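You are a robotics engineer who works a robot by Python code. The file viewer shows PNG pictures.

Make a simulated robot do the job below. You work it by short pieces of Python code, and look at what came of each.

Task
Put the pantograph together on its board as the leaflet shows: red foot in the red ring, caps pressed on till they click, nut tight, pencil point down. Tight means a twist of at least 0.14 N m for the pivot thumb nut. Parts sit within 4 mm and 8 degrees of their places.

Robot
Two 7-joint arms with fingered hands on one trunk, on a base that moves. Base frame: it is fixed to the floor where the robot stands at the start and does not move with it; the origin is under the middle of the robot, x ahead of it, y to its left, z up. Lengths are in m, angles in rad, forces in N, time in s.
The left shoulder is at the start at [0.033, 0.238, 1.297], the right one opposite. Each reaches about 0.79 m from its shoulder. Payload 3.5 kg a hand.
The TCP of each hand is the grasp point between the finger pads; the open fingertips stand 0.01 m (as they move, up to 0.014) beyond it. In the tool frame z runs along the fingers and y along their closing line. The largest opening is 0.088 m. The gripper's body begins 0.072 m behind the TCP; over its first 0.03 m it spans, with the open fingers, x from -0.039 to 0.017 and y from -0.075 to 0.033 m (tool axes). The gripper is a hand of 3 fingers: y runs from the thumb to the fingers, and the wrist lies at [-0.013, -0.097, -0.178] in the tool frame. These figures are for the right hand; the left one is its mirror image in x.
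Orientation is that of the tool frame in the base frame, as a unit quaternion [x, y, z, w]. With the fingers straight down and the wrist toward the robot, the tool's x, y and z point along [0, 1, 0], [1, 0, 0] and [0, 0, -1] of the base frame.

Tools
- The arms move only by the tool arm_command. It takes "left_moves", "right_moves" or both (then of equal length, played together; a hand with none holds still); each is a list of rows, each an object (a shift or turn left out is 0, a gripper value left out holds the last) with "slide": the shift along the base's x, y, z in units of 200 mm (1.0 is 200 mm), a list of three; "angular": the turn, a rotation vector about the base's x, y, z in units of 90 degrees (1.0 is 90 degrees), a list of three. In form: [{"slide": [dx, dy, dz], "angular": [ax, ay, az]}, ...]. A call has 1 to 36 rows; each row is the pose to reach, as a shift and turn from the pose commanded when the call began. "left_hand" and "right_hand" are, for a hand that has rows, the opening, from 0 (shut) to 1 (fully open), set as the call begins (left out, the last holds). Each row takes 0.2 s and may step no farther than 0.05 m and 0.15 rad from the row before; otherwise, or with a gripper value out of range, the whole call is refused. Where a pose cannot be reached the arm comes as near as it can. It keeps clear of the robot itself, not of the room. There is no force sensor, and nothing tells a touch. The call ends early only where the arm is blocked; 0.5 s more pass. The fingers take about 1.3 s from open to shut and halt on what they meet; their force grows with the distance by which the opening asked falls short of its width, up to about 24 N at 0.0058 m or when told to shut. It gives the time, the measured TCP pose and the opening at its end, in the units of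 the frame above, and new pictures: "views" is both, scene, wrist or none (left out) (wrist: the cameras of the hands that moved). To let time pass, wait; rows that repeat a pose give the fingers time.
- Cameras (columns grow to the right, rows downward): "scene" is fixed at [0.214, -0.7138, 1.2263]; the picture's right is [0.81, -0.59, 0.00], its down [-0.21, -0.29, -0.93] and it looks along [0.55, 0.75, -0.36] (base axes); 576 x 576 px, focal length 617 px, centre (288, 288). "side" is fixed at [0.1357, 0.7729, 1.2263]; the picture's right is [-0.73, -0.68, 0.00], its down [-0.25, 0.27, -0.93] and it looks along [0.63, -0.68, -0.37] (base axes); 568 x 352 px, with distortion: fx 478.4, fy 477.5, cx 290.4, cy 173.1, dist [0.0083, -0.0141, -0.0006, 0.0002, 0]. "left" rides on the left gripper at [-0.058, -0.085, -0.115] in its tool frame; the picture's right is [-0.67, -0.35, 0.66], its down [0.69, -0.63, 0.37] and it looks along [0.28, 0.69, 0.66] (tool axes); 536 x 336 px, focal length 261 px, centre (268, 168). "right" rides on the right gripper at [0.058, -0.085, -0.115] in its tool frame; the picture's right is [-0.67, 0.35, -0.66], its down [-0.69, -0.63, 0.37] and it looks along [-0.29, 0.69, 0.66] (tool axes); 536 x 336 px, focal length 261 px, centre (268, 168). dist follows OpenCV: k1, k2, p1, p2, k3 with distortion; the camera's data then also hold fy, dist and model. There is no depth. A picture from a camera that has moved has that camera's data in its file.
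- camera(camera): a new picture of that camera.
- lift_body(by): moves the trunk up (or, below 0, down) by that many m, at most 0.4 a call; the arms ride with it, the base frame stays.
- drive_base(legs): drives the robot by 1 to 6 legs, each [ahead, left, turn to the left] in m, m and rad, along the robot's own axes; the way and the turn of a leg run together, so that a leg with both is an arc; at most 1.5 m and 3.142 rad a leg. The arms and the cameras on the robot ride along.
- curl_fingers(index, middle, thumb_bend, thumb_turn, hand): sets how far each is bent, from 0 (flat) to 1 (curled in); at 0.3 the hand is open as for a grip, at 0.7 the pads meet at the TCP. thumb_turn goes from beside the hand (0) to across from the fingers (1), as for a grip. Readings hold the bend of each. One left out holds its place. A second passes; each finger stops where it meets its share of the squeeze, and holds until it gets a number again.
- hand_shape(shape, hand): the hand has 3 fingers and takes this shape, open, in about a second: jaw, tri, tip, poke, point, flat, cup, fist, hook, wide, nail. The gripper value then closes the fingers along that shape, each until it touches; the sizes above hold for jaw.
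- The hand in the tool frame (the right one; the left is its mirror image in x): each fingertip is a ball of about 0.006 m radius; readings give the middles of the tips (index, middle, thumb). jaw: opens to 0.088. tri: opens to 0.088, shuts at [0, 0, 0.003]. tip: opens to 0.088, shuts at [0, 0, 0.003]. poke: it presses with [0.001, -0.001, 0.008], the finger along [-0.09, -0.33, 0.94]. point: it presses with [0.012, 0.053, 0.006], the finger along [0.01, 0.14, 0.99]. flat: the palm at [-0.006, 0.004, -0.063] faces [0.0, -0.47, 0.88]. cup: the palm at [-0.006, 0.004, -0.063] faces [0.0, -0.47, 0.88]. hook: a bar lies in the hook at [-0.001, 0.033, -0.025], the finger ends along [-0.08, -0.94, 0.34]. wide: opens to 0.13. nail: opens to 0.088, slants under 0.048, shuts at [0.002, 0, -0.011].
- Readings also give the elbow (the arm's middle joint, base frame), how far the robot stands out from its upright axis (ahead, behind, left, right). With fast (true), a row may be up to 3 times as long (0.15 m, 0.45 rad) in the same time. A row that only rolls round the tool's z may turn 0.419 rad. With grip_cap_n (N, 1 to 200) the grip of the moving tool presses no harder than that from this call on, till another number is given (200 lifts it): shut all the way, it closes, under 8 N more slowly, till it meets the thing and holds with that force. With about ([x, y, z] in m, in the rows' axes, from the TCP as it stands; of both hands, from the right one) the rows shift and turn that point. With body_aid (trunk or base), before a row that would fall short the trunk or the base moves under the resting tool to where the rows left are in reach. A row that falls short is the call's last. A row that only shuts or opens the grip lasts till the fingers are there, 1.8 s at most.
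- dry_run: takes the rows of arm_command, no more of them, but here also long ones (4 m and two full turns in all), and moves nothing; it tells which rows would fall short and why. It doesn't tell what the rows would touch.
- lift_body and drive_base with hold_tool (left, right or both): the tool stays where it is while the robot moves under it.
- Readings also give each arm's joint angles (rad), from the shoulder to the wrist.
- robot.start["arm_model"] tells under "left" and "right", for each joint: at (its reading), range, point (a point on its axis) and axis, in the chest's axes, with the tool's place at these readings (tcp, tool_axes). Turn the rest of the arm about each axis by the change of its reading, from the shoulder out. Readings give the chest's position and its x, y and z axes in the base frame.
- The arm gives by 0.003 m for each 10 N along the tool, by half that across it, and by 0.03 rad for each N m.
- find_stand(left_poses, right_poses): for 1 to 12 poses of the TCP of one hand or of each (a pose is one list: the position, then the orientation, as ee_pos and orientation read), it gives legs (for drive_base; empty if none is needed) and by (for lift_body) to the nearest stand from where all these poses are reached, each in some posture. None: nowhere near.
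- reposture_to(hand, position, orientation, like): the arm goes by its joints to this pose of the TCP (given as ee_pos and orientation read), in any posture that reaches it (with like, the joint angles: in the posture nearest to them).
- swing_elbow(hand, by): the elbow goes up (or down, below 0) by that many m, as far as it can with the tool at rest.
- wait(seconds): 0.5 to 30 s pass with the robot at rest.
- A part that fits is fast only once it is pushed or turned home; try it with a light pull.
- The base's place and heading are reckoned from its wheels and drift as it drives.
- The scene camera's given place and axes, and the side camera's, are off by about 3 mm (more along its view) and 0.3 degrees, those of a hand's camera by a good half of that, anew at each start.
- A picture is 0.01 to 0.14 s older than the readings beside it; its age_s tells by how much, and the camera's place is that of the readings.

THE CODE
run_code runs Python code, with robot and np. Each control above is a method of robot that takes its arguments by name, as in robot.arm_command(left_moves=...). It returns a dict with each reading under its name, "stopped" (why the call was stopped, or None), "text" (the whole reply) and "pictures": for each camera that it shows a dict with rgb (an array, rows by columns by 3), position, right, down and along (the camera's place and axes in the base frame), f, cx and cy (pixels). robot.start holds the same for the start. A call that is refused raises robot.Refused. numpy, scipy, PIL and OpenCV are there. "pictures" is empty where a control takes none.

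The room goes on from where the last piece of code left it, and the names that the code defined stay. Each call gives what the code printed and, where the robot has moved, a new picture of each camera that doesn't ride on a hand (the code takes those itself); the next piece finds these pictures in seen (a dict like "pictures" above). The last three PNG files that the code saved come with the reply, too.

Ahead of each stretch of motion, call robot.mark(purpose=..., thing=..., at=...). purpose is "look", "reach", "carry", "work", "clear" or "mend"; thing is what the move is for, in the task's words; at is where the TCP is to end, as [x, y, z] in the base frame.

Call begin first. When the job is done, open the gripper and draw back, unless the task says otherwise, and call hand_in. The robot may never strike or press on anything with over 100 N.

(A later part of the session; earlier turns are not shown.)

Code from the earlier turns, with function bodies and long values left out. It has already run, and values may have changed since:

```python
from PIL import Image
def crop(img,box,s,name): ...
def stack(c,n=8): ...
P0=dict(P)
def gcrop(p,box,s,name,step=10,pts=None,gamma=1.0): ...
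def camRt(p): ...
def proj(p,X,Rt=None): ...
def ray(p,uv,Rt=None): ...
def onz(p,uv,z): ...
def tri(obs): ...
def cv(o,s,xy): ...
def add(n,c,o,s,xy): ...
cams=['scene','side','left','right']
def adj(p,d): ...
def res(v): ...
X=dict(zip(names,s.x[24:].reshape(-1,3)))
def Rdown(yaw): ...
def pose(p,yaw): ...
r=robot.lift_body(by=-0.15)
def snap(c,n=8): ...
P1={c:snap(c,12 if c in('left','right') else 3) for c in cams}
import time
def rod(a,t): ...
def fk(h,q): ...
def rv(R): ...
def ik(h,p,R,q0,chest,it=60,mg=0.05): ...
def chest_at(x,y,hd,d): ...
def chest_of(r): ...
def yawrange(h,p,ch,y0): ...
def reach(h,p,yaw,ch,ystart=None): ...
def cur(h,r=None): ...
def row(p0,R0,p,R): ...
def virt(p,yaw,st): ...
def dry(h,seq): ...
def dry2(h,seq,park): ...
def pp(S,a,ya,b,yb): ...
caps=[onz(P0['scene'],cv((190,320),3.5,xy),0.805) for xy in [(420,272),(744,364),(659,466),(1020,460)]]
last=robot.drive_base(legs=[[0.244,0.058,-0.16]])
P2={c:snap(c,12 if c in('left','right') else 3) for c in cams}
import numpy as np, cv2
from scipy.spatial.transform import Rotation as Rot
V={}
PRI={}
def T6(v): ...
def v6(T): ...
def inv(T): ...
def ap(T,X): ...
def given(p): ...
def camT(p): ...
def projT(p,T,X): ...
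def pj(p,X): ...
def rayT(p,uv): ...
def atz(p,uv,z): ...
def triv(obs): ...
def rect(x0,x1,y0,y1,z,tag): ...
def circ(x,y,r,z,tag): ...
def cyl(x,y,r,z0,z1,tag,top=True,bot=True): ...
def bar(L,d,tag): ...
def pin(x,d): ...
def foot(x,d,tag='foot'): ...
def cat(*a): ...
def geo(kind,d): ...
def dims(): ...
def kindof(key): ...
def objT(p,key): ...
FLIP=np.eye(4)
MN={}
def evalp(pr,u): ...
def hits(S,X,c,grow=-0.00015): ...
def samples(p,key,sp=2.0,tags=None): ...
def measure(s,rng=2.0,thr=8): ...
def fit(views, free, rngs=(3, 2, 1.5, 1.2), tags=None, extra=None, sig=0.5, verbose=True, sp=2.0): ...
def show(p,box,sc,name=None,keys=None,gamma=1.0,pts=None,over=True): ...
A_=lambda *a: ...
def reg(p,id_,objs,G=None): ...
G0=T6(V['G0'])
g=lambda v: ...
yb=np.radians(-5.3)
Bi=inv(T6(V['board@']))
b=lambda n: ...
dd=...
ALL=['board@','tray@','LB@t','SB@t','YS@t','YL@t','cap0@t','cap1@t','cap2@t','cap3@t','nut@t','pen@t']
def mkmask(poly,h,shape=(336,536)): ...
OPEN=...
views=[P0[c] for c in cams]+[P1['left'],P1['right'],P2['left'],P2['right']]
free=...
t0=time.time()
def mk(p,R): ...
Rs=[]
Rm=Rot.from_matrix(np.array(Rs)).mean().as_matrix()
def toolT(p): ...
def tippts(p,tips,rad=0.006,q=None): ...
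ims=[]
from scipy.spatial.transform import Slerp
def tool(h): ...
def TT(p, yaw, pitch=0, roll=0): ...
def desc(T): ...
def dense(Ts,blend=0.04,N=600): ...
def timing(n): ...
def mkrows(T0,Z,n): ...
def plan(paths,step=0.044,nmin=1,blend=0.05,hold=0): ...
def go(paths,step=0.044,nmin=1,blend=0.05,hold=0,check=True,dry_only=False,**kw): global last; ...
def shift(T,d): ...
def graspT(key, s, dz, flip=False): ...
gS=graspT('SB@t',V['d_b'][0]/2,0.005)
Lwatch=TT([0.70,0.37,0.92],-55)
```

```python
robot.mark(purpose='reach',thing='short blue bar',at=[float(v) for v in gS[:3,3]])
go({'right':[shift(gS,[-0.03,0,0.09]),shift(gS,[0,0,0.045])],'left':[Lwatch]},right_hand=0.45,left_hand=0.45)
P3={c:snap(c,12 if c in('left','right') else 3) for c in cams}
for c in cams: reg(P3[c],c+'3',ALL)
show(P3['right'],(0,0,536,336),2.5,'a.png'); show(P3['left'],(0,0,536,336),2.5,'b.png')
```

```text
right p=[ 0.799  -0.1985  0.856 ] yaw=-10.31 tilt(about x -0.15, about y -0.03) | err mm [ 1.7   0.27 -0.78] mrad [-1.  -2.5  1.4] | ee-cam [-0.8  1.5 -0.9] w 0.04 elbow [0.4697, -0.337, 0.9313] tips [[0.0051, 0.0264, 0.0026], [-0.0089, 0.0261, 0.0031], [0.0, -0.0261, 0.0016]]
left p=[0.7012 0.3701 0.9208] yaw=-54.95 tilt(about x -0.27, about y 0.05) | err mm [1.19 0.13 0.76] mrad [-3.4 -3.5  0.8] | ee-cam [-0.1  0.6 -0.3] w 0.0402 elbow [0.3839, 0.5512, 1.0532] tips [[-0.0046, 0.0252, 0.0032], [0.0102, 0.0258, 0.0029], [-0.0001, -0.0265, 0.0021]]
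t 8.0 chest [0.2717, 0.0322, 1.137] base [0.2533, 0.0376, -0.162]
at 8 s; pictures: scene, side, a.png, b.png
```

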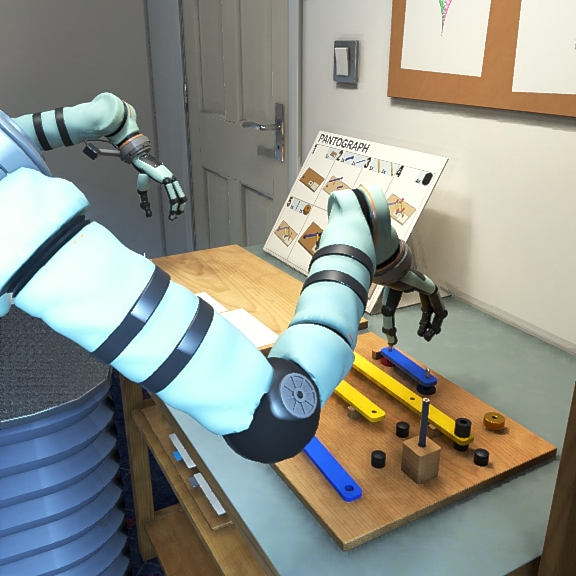

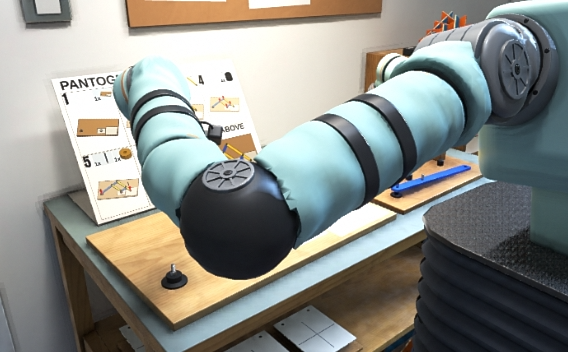

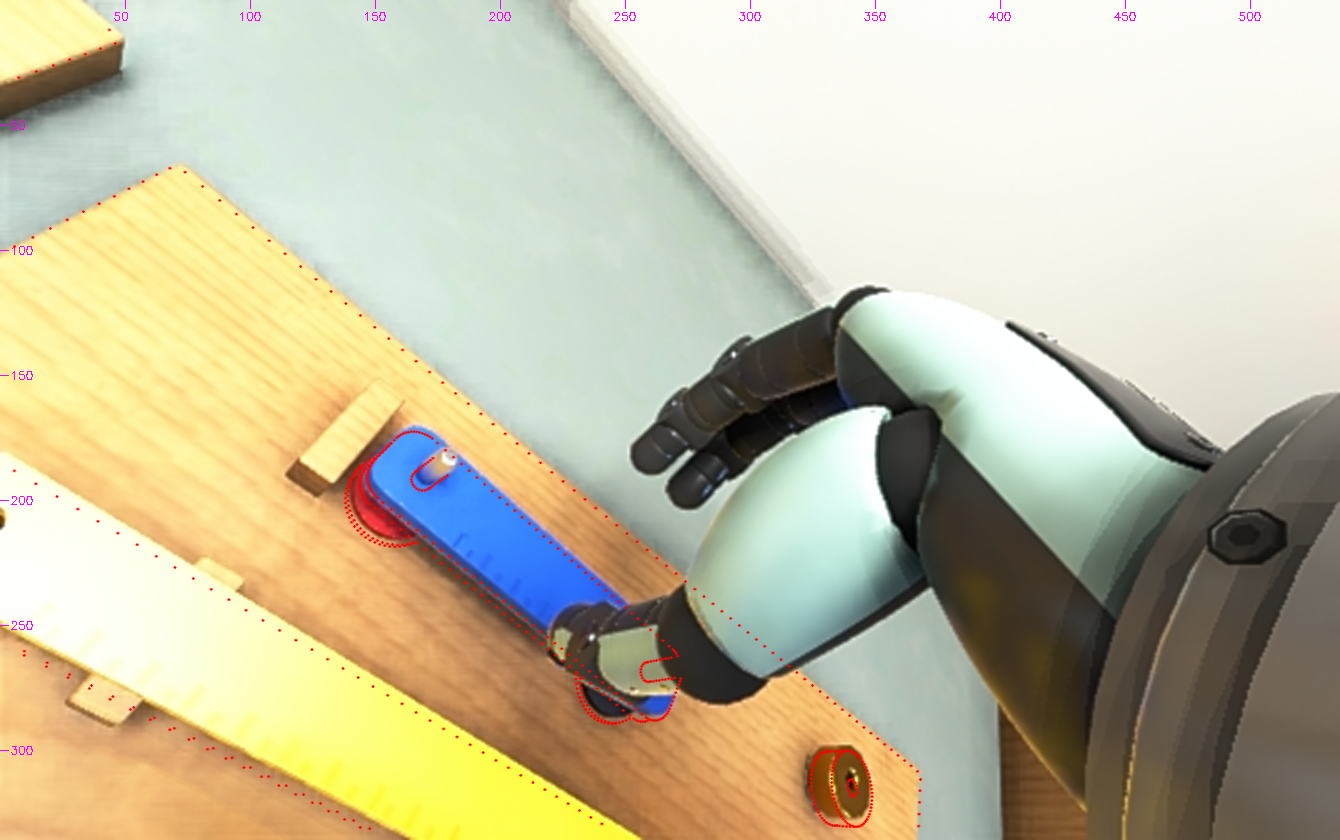

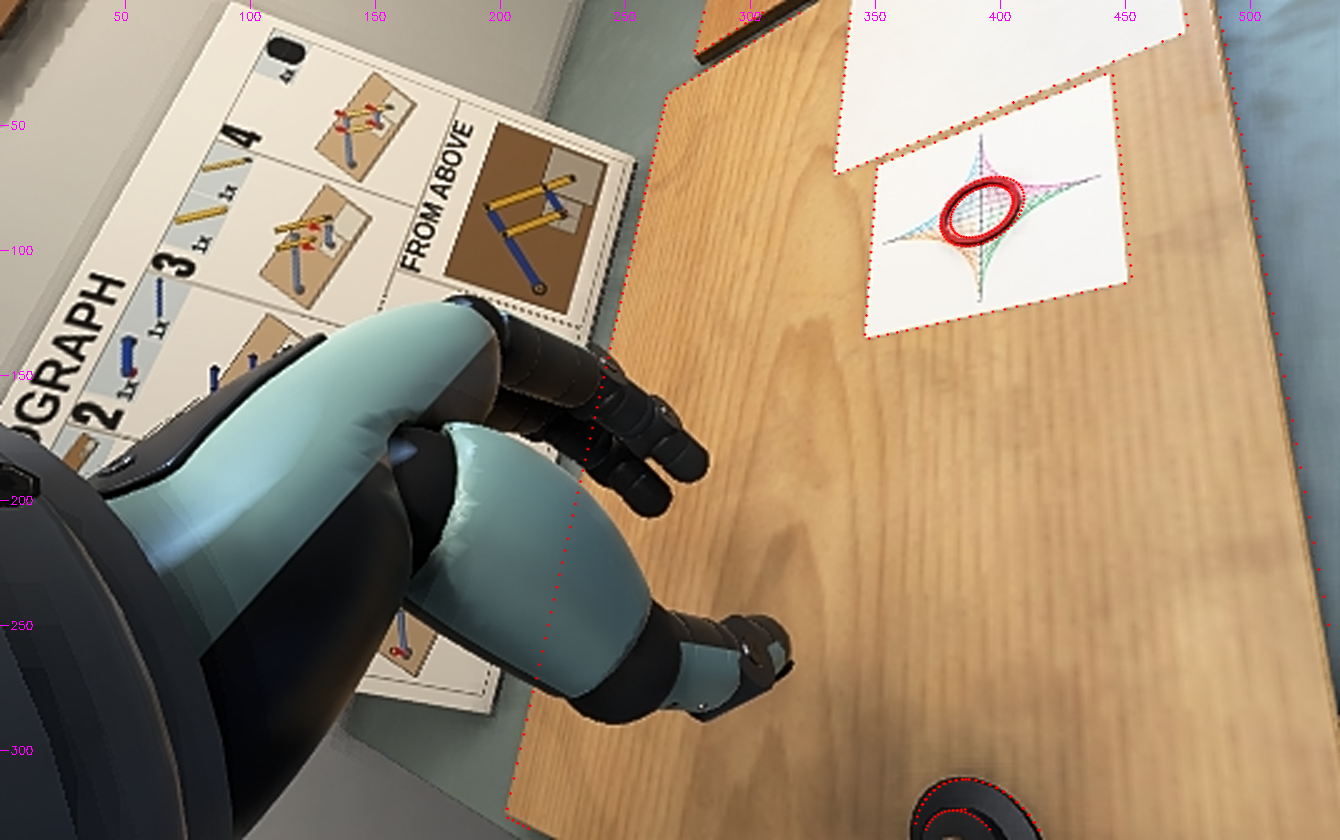

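```python
HALF=[(536,150),(478,178),(400,122),(350,110),(330,116),(294,130),(268,152),(249,178),(250,190),(263,194),(264,204),(278,208),(270,232),(255,238),(228,238),(216,250),(216,266),(240,282),(270,284),(290,286),(310,274),(366,238),(385,290),(425,336),(536,336)]
for c in('left','right'): P3[c]['mask']=mkmask(HALF,c)
views+= [P3['left'],P3['right']]
NS=A_(.0007,.0007,.0007,.0015,.0015,.0015)
for p in views:
    if 'id' in p: PRI['n_'+p['id']]=(np.zeros(6),NS); free['n_'+p['id']]=None
V['d_r3'][0]=0.003; free.pop('d_r3',None); V['d_h1'][0]=0.002
notags=lambda key,tag: tag not in('stud',)
fit([P3['right']],{'n_right3':None},rngs=(5,4,3,2),tags=notags)
G,SD=fit(views,free,rngs=(2,1.5,1.2),tags=notags,verbose=False)
for k in free:
    if not k.startswith('d_'): print(k,V[k])
print({k:round(v*1000,2) for k,v in dims().items()})
show(P3['right'],(100,130,380,336),5,'a.png')
a=show(P3['scene'],(370,270,470,380),8,over=False,gamma=.7); b=show(P3['scene'],(110,130,210,240),8,over=False,gamma=.7); Image.fromarray(np.hstack([a,b])).save('b.png')
show(P3['left'],(350,50,440,120),12,'c.png',over=False)
```

```text
right3 board@:8/0.33 tray@:71/0.16 SB@t:211/0.24 YL@t:84/0.21 nut@t:100/0.24
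G0 [ 0.0017 -0.0026  0.0001  0.0021  0.0001 -0.0001]
m_scene [ 0.001   0.0013 -0.0023  0.0005 -0.002  -0.0069]
m_side [ 0.0008  0.0005  0.0037 -0.0038  0.0016 -0.0027]
m_left [ 0.0006 -0.0001  0.0015  0.0004  0.0015 -0.0016]
m_right [-0.0013  0.0016 -0.0005  0.0002 -0.002  -0.0024]
n_left0 [-0.0003  0.0006  0.     -0.0003 -0.0005 -0.0005]
n_right0 [ 0.0003 -0.0001 -0.0003 -0.0002 -0.0005 -0.0007]
n_left1 [ 0.0002 -0.0002  0.      0.0004  0.0004 -0.0003]
n_right1 [ 0.0005 -0.      0.      0.0004  0.0001 -0.0005]
n_left2 [ 0.0004 -0.0004  0.0006  0.0004  0.0004  0.001 ]
n_right2 [-0.0007 -0.0003  0.0008  0.0009 -0.0002  0.0009]
board@ [ 0.688   0.436   0.7921 -0.0908  0.      0.    ]
tray@ [ 0.5612 -0.0282  0.7896 -0.114   0.      0.    ]
LB@t [ 0.5699 -0.335   0.7971  1.4195 -0.0523  0.    ]
SB@t [ 0.8054 -0.157   0.8096 -1.7536  0.      0.    ]
YS@t [ 0.6948 -0.0885  0.8103 -1.6853  0.      0.    ]
YL@t [ 0.7544 -0.0951  0.8101 -1.6849  0.      0.    ]
nut@t [ 0.7912 -0.349   0.7906  0.      0.      0.    ]
pen@t [ 0.6545 -0.3549  0.8821  0.      0.      0.    ]
cap0@t [ 0.6385 -0.1816  0.7906  0.      0.      0.    ]
cap1@t [ 0.6909 -0.2938  0.7906  0.      0.      0.    ]
cap2@t [ 0.628  -0.3179  0.7906  0.      0.      0.    ]
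cap3@t [ 0.7227 -0.3833  0.7906  0.      0.      0.    ]
n_left3 [-0.0002  0.     -0.0004 -0.0005  0.0002 -0.0007]
n_right3 [-0.0003  0.0007 -0.0006 -0.0011 -0.     -0.0004]
{'a': 173.21, 'b': 86.38, 'w': 22.32, 't': 5.65, 'e': 12.02, 'rc': 7.04, 'rp': 2.8, 'hp': 14.0, 'rf': 12.97, 'hf': 18.61, 'rH': 4.53, 'rh': 2.68, 'rs': 8.54, 'hs': 15.88, 'bx0': -85.18, 'bx1': 233.55, 'by0': -449.23, 'by1': 49.25, 'px0': -75.72, 'px1': 74.58, 'py0': -440.28, 'py1': -295.07, 'sx0': -50.79, 'sx1': 49.67, 'sy0': -289.99, 'sy1': -189.59, 'pz': 0.79, 'ringx': -0.58, 'ringy': -239.89, 'rr1': 17.0, 'rr0': 12.81, 'ringz': 2.02, 'r1': 19.92, 'h1': 0.76, 'r2': 11.44, 'h2': 13.97, 'r3': 3.0, 'h3': 34.0, 'tx': 298.69, 'ty': 358.52, 'rcap': 7.64, 'hcap': 12.75, 'rn': 12.24, 'hn0': 3.95, 'hn1': 13.13, 'rnh': 2.7, 'rpen': 3.38, 'bw': 16.0}
at 8 s; pictures: a.png, b.png, c.png
```

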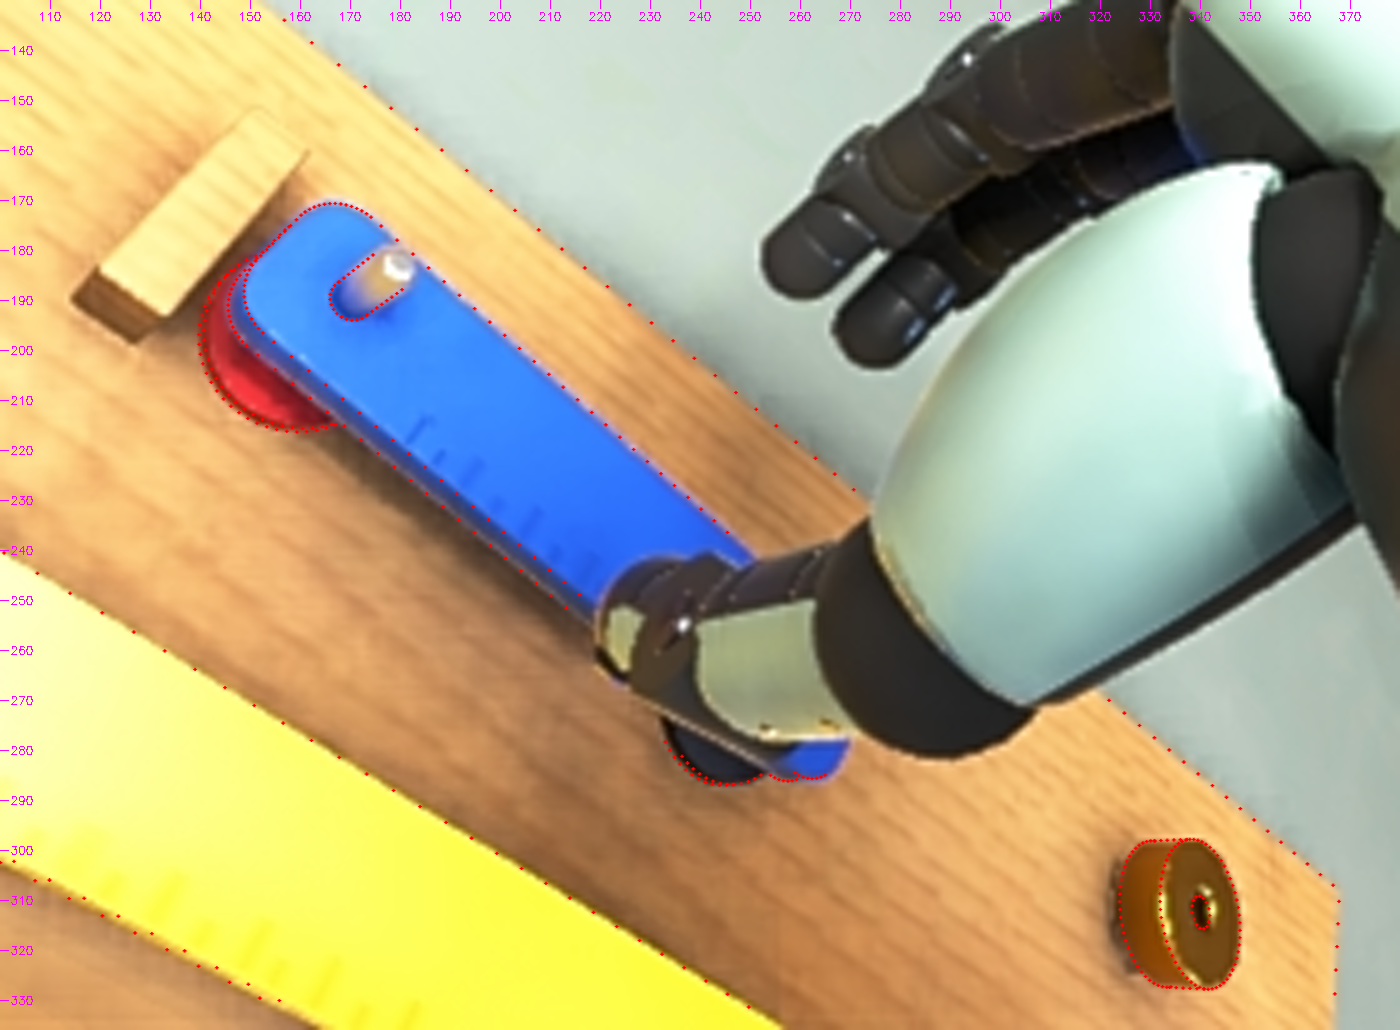

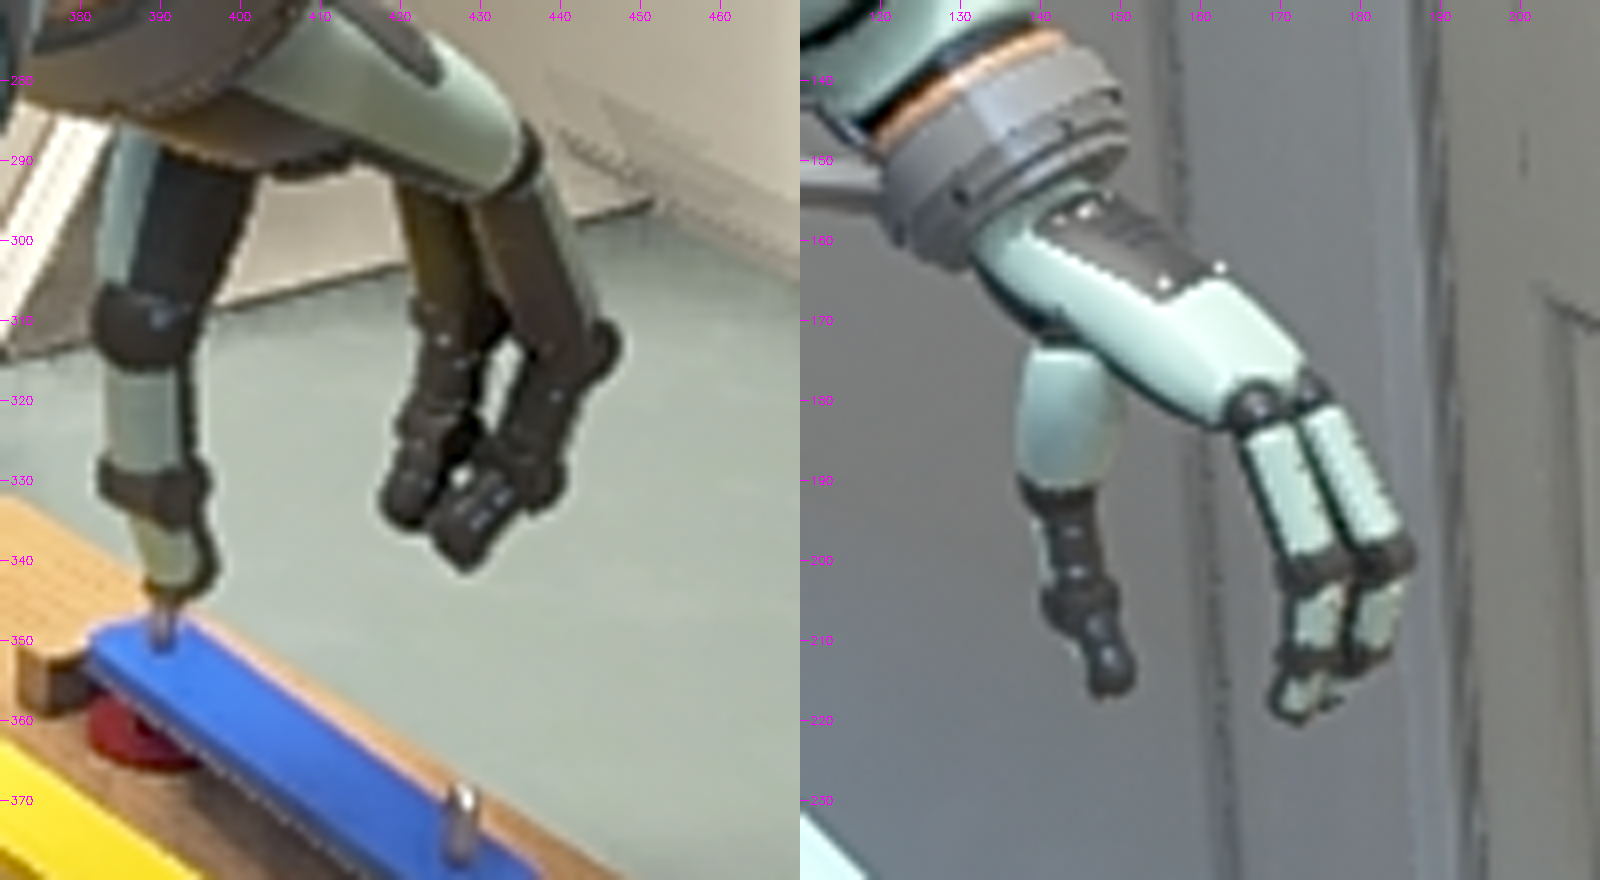

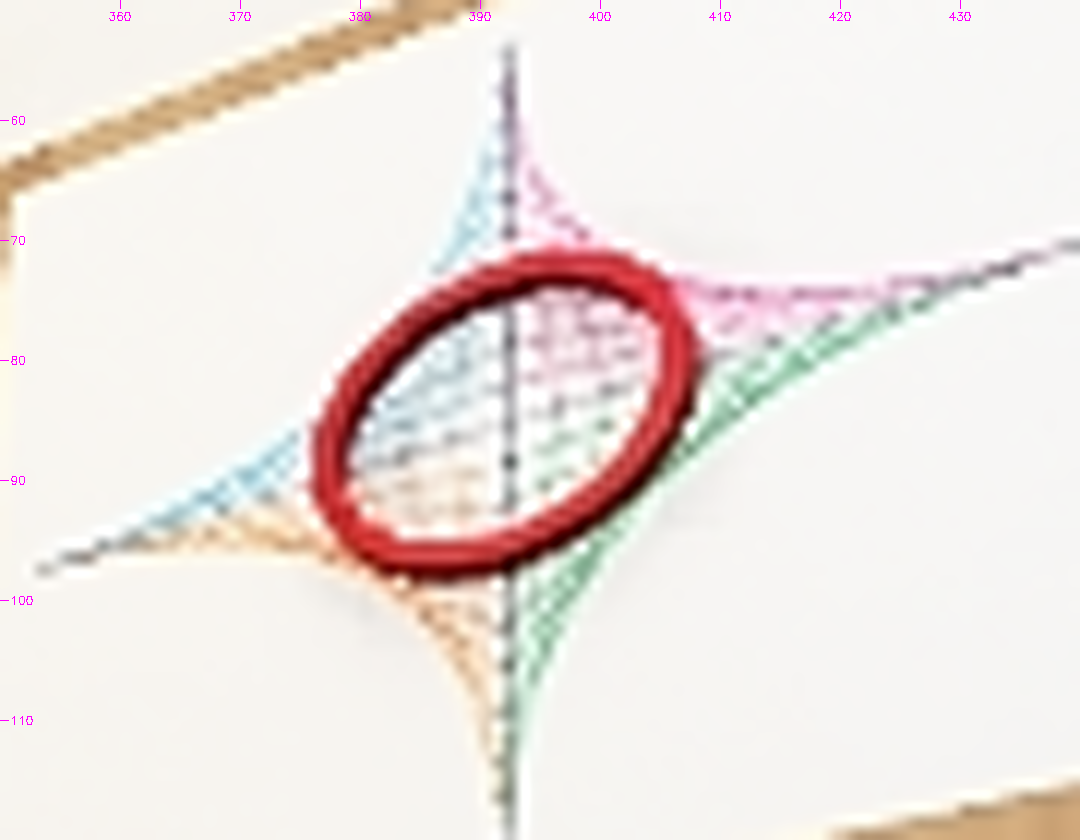

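```python
def rel(h,p,goals,**kw):
    # goals in the true frame; p: registered picture of that hand at its present pose
    return {h:goals},{h:toolT(p)}
def plan(paths,step=0.044,nmin=1,blend=0.05,hold=0,T0=None):
    T0=dict(T0 or {})
    for h in paths:
        if h not in T0: T0[h]=tool(h)
    DZ={h:dense([T0[h]]+list(paths[h]),blend) for h in paths}
    L=max(v[1] for v in DZ.values()); n=nmin
    while np.diff(np.r_[0,timing(n)]).max()*L>step: n+=1
    out={h+'_moves':mkrows(T0[h],DZ[h][0],n) for h in paths}
    for k in out: out[k]+=[out[k][-1]]*hold
    return out
def go(paths,step=0.044,nmin=1,blend=0.05,hold=0,check=True,dry_only=False,T0=None,**kw):
    global last
    a=plan(paths,step,nmin,blend,hold,T0)
    if check or dry_only:
        t=robot.dry_run(**a)['text']
        if dry_only: print(len(list(a.values())[0]),t.split('\n')[0]); return
        if not t.startswith('every row'): raise RuntimeError(t)
    last=robot.arm_command(**a,**kw)
    if last['stopped']: print('STOPPED',last['stopped'])
    for h in paths:
        T=tool(h); G_=paths[h][-1]
        print(h,desc(T),'| err mm',np.round((T[:3,3]-G_[:3,3])*1000,2),'mrad',np.round(rv(T[:3,:3]@G_[:3,:3].T)*1000,1),'| ee-cam',np.round((np.array(last[h+'_ee_pos'])-T[:3,3])*1000,1),'w',last[h+'_grip_width'],'elbow',last[h+'_elbow'],'tips',last[h+'_fingertips'])
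    print('t',last['time'],'chest',last['chest position'],'base',last['robot x, y, heading'])
    return last
def grip(h,v,cap=None,n=1):
    global last
    kw={h+'_moves':[{'slide':[0,0,0]}]*n,h+'_hand':v}
    if cap: kw['grip_cap_n']=cap
    last=robot.arm_command(**kw); print('grip',h,last[h+'_grip_width'],last[h+'_fingertips'],last['stopped'],'t',last['time']); return last
NV=[4]
def look(h,objs,mask=None,n=12,rngs=(5,3.5,2.5,1.5,1.2),free_=None,tags=notags,verbose=True,dofit=True):
    p=snap(h,n); NV[0]+=1; reg(p,h+str(NV[0]),objs); PRI['n_'+p['id']]=(np.zeros(6),NS)
    if mask is not None: p['mask']=mkmask(mask,h)
    if dofit:
        f={'n_'+p['id']:None}; f.update(free_ or {}); G,SD=fit([p],f,rngs=rngs,tags=tags,verbose=verbose)
        print(p['id'],'n',V['n_'+p['id']],'sd',SD['n_'+p['id']],desc(toolT(p)))
    return p
gS=graspT('SB@t',V['d_b'][0]/2,0.0033)
go({'right':[gS]},T0={'right':toolT(P3['right'])},step=0.018)
pr=look('right',ALL,HALF); print(toolT(pr)[:3,3]-gS[:3,3])
show(pr,(0,0,536,336),2.5,'a.png',pts=tippts(pr,last['right_fingertips']))
ps=snap('scene',3); ps['objs']=ALL; show(ps,(360,310,460,410),9,'b.png',over=False,gamma=.7,pts=tippts(ps,last['right_fingertips'],q=pr))
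```

```text
right p=[ 0.7969 -0.1984  0.8118] yaw=-10.26 tilt(about x -0.03, about y -0.11) | err mm [-0.61  1.01  1.73] mrad [-2.  -0.2  3.6] | ee-cam [ 0.4  0.6 -3.1] w 0.04 elbow [0.4564, -0.3334, 0.9195] tips [[0.0051, 0.0264, 0.0026], [-0.0089, 0.0261, 0.0031], [0.0, -0.0261, 0.0016]]
t 9.2 chest [0.2718, 0.0322, 1.137] base [0.2533, 0.0376, -0.162]
  right5 tray@:51/0.13 SB@t:208/0.26 YL@t:85/0.10 nut@t:109/0.25
right5 n [-0.0004  0.0019  0.0006  0.0002 -0.0002 -0.0002] sd [0.0001 0.0001 0.     0.0004 0.0007 0.0007] p=[ 0.7958 -0.1994  0.8104] yaw=-10.28 tilt(about x -0.02, about y -0.10)
[-0.0018  0.      0.0004]
at 9 s; pictures: scene, side, a.png, b.png
```

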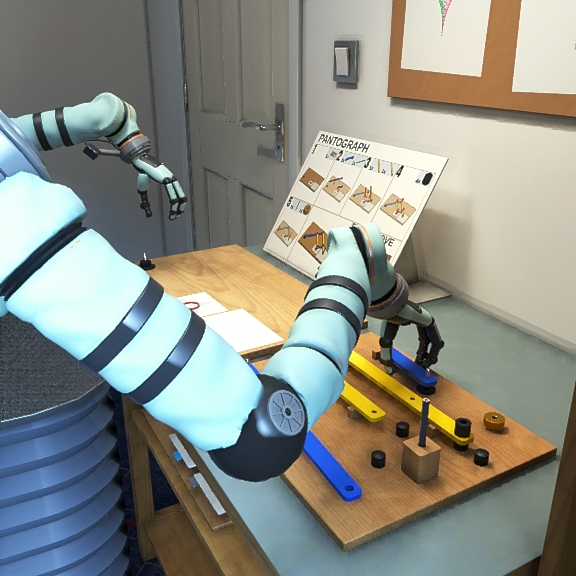

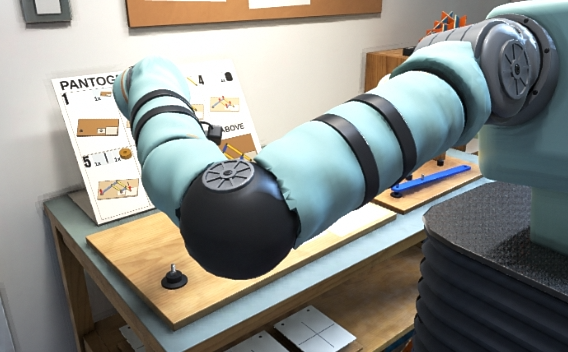

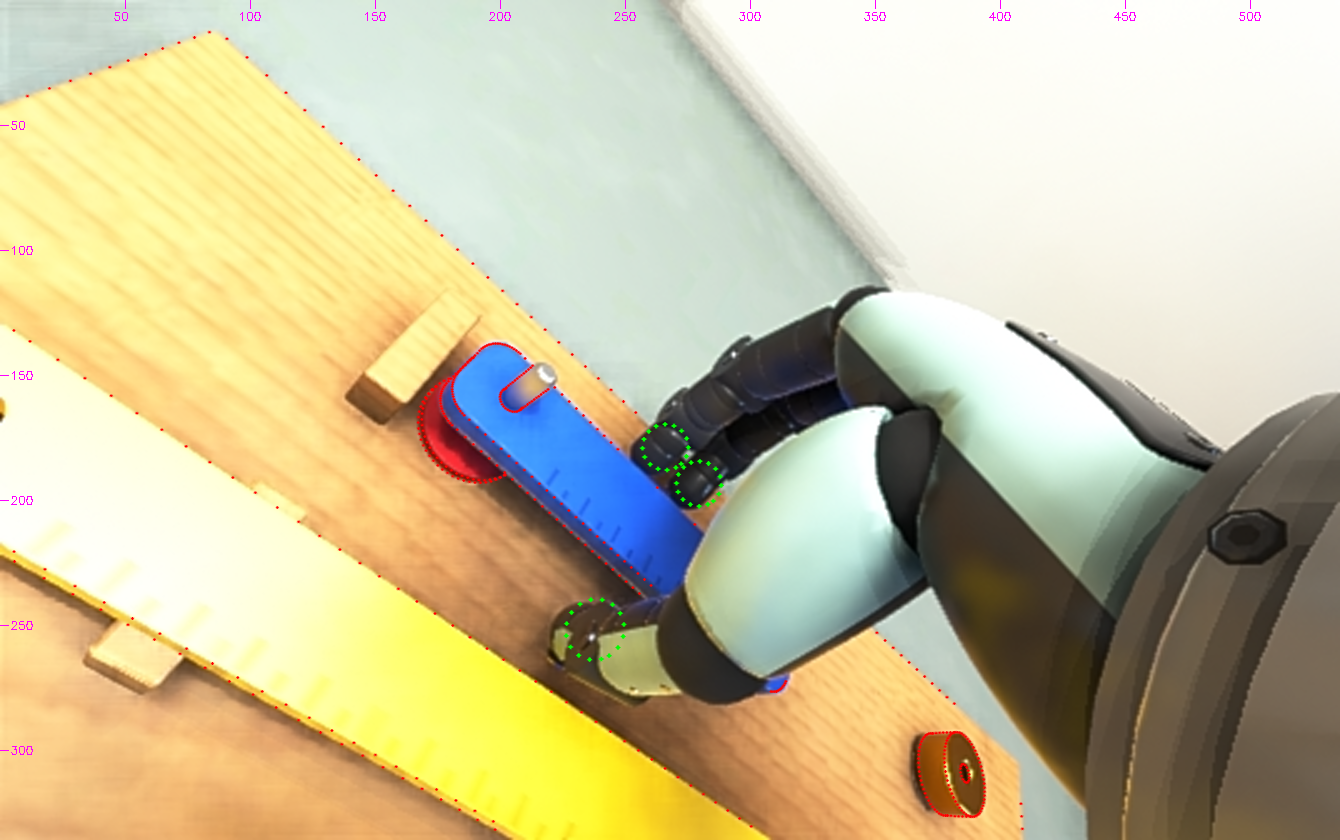

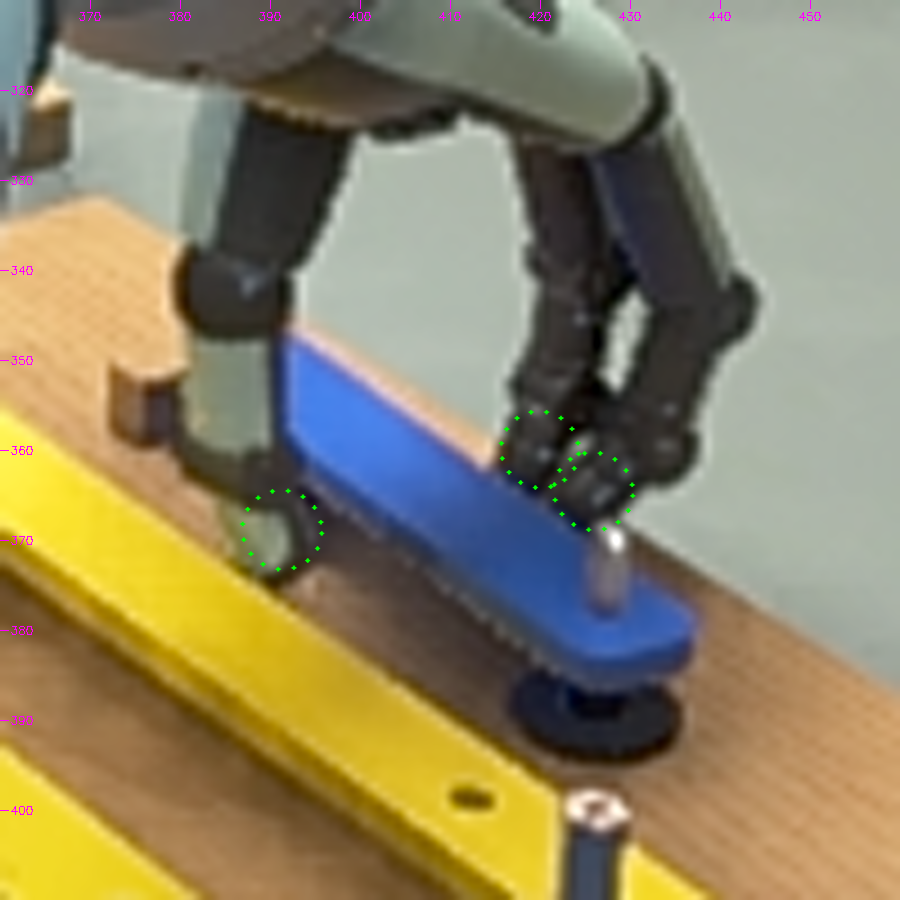

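```python
NS=A_(.001,.001,.001,.0015,.0015,.0015)
views.append(pr)
grip('right',0.0,cap=16)
SHUT=[(536,150),(478,178),(400,122),(350,110),(330,116),(290,130),(262,156),(243,184),(245,197),(256,202),(258,210),(268,214),(250,222),(228,226),(222,240),(228,262),(250,276),(290,282),(310,272),(366,238),(385,290),(425,336),(536,336)]
V['SB@g']=V['SB@t'].copy()
objs=[k for k in ALL if k!='SB@t']+['SB@g']
pg=look('right',objs,SHUT,free_={'SB@g':[0,1,3]})
print(V['SB@g']-V['SB@t'])
show(pg,(140,100,420,336),5,'a.png',pts=tippts(pg,last['right_fingertips']))
ps=snap('scene',3); ps['objs']=objs; show(ps,(360,310,460,410),9,'b.png',gamma=.7,keys=['SB@g'])
```

```text
grip right 0.0187 [[0.0048, 0.0111, 0.0025], [-0.0086, 0.0144, 0.0032], [0.0, -0.0176, 0.0014]] None t 10.7
  right6 tray@:51/0.08 YL@t:81/0.09 nut@t:108/0.19 SB@g:122/0.45
right6 n [-0.0001  0.0021  0.0005  0.0005 -0.0008  0.0007] sd [0.0002 0.0002 0.     0.0004 0.001  0.0007] p=[ 0.7963 -0.1998  0.8111] yaw=-10.25 tilt(about x -0.05, about y -0.03)
[-0.0032 -0.0007  0.      0.0063  0.      0.    ]
at 11 s; pictures: scene, side, a.png, b.png
```

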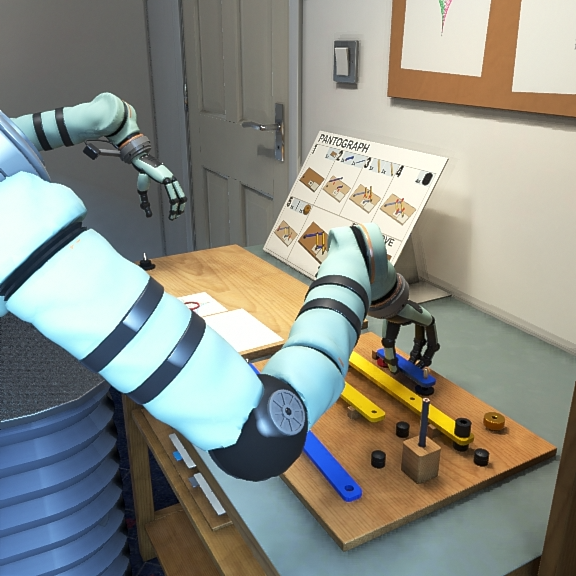

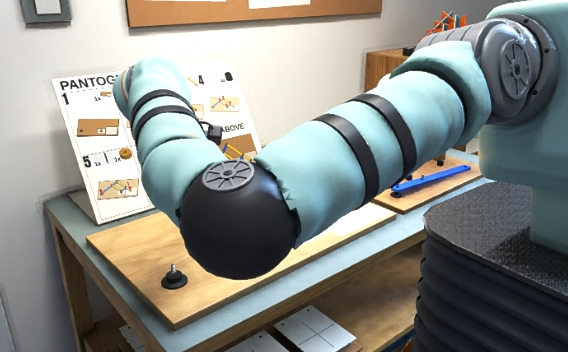

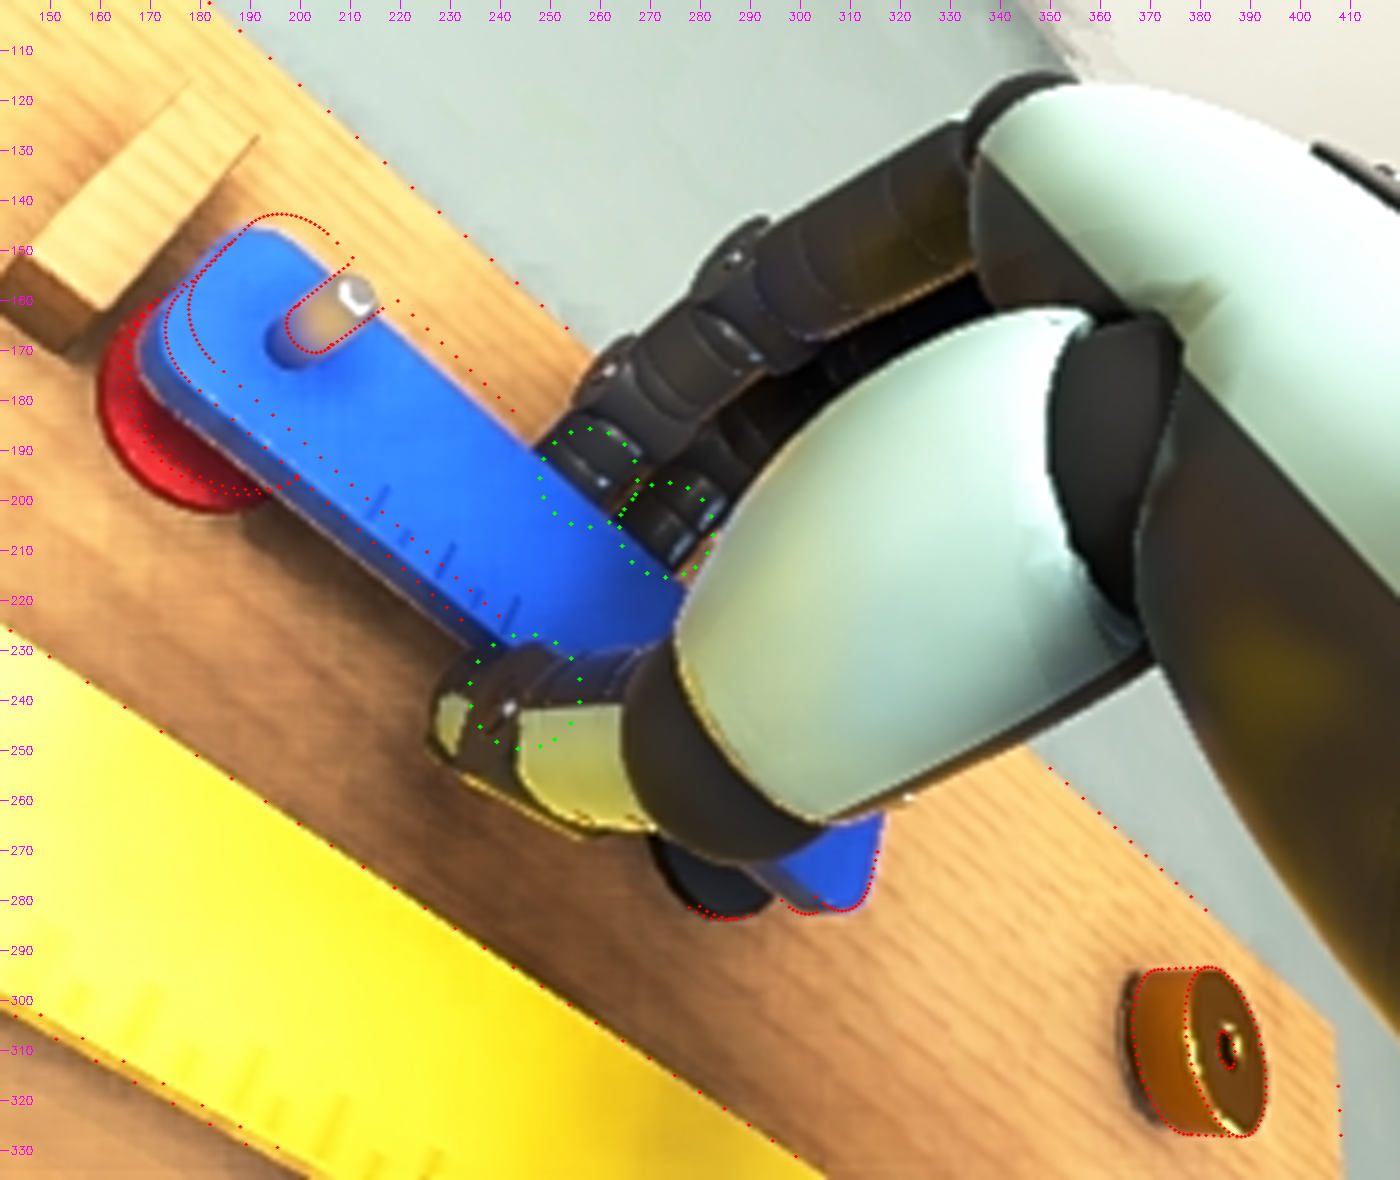

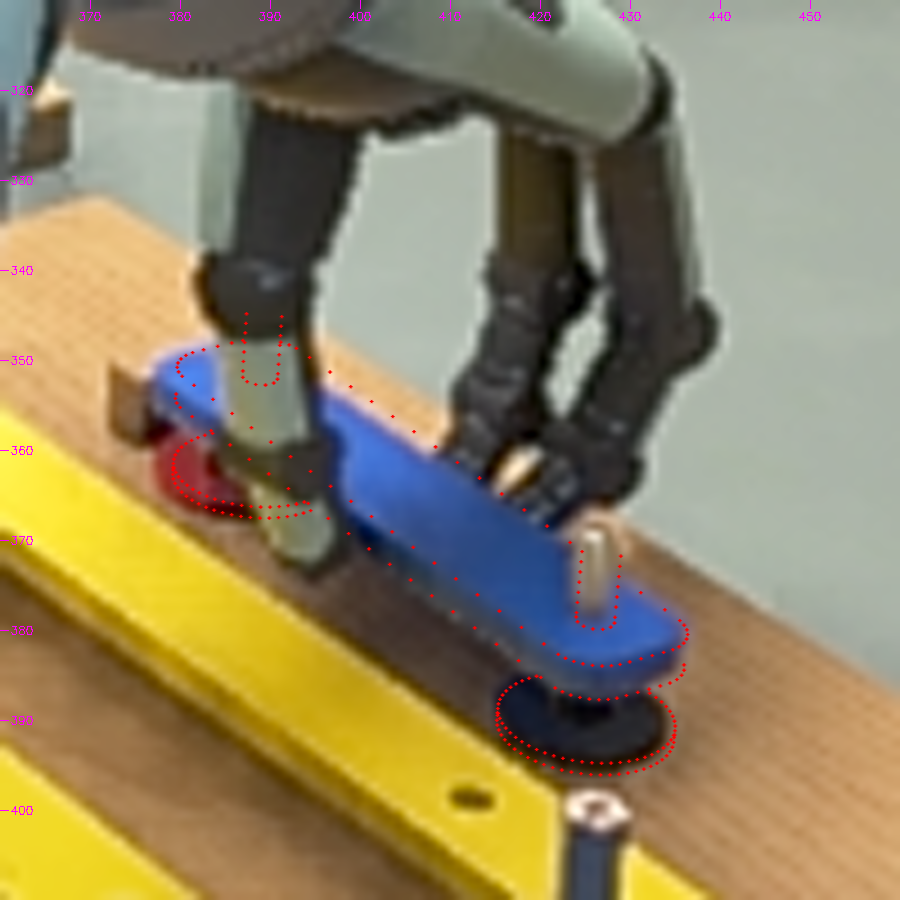

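```python
src2=r'''
def gradimg(p,sg):
    k='g%.1f'%sg
    if k not in p:
        im=cv2.GaussianBlur(p['rgb'].astype(np.float32),(0,0),sg); l=im.mean(2,keepdims=True); f=np.concatenate([(im-l)*1.414,l*1.414],2)
        p[k]=(cv2.Sobel(f,cv2.CV_32F,1,0,ksize=3)/8,cv2.Sobel(f,cv2.CV_32F,0,1,ksize=3)/8)
    return p[k]
def search(views,free,spread,tags=None,N=500,rounds=7,keys=None,seed=0):
    # free: list of (name,index); cross-entropy search on edge strength
    rng=np.random.default_rng(seed); Ss=[]
    for p in views:
        for key in (keys or p['objs']):
            if key not in p['objs']: continue
            s=samples(p,key,2.0,tags)
            if s is not None: s['n']=np.c_[-s['t'][:,1],s['t'][:,0]]; Ss.append(s)
    x0=np.array([V[k][i] for k,i in free]); mu=x0.copy(); C=np.diag(np.array(spread,float)**2); best=(-1,x0)
    def score(x,sg):
        for (k,i),v in zip(free,x): V[k][i]=v
        tot=0;n=0
        for s in Ss:
            uv=(pj(s['p'],ap(objT(s['p'],s['key']),s['X']))-0.5).astype(np.float32); gx,gy=gradimg(s['p'],sg)
            a=cv2.remap(gx,uv[None,:,0],uv[None,:,1],cv2.INTER_LINEAR)[0]*s['n'][:,:1]+cv2.remap(gy,uv[None,:,0],uv[None,:,1],cv2.INTER_LINEAR)[0]*s['n'][:,1:]
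            m=np.linalg.norm(a,axis=1)*sg; tot+=(m/(m+30)).sum(); n+=len(m)
        return tot/n
    for r in range(rounds):
        sg=[2.0,2.0,1.4,1.4,1.0,1.0,1.0,1.0,1.0][r]; xs=rng.multivariate_normal(mu,C,N); xs[0]=mu; xs[1]=best[1]; sc=np.array([score(x,sg) for x in xs]); o=np.argsort(-sc)[:max(N//14,10)]
        best=(sc[o[0]],xs[o[0]]); mu=xs[o].mean(0); C=np.cov(xs[o].T).reshape(len(mu),len(mu))*1.3+np.diag((np.array(spread)*0.02)**2)
    score(best[1],1.0); return best[0]
_hits=hits
def hits(S,X,c,grow=-0.00015):
    h=_hits([s for s in S if s[0]!='t'],X,c,grow)
    for s in S:
        if s[0]=='t':
            D=c-X
            for z in np.linspace(s[5],s[6]-0.0002,6):
                t=(z-X[:,2])/D[:,2]; r=np.linalg.norm(X[:,:2]+D[:,:2]*t[:,None]-[s[1],s[2]],axis=1); h|=(t>0)&(r>s[3]+0.0001)&(r<s[4]-0.0001)
    return h
_geo=geo
def geo(kind,d):
    P,S=_geo(kind,d)
    if kind=='board':
        P=P+circ(d['ringx'],d['ringy'],d['rr1'],d['pz'],'ring')+circ(d['ringx'],d['ringy'],d['rr0'],d['pz'],'ring'); S=S+[('t',d['ringx'],d['ringy'],d['rr0'],d['rr1'],d['pz'],d['ringz'])]
    return P,S
'''
open('fitlib2.py','w').write(src2); exec(src2)
pg['objs']=objs
print(search([pg],[('SB@g',0),('SB@g',1),('SB@g',3)],[.003,.002,.06],keys=['SB@g'],tags=notags))
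G,SD=fit([pg,ps],{'SB@g':None},rngs=(2,1.5,1.2),tags=lambda k,t:k=='SB@g')
print(V['SB@g']-V['SB@t'],SD)
show(pg,(140,100,420,336),5,'a.png')
V['d_ringz'][0]=0.003; V['d_rr0'][0]=0.0137
G,SD=fit([P3['left'],P0['left'],P1['left'],P0['side'],P0['scene']],{k:None for k in['d_ringx','d_ringy','d_ringz','d_rr0','d_rr1']},rngs=(1.5,1.2,1),tags=lambda k,t:t=='ring',sp=1)
print([V[k] for k in['d_ringx','d_ringy','d_ringz','d_rr0','d_rr1']]); show(P3['left'],(350,50,440,120),12,'b.png')
```

```text
0.5641237245741092
  right6 SB@g:223/0.26
  scene SB@g:184/0.24
[-0.0069  0.0007  0.0003  0.0445 -0.0023  0.0053] {'SB@g': array([0.0001, 0.    , 0.0002, 0.0013, 0.0018, 0.0038])}
  left3 board@:183/0.35
  left0 board@:185/0.16
  left1 board@:146/0.28
  side board@:182/0.23
  scene board@:180/0.30
[array([-0.0004]), array([-0.2399]), array([0.002]), array([0.0131]), array([0.0167])]
at 11 s; pictures: a.png, b.png
```

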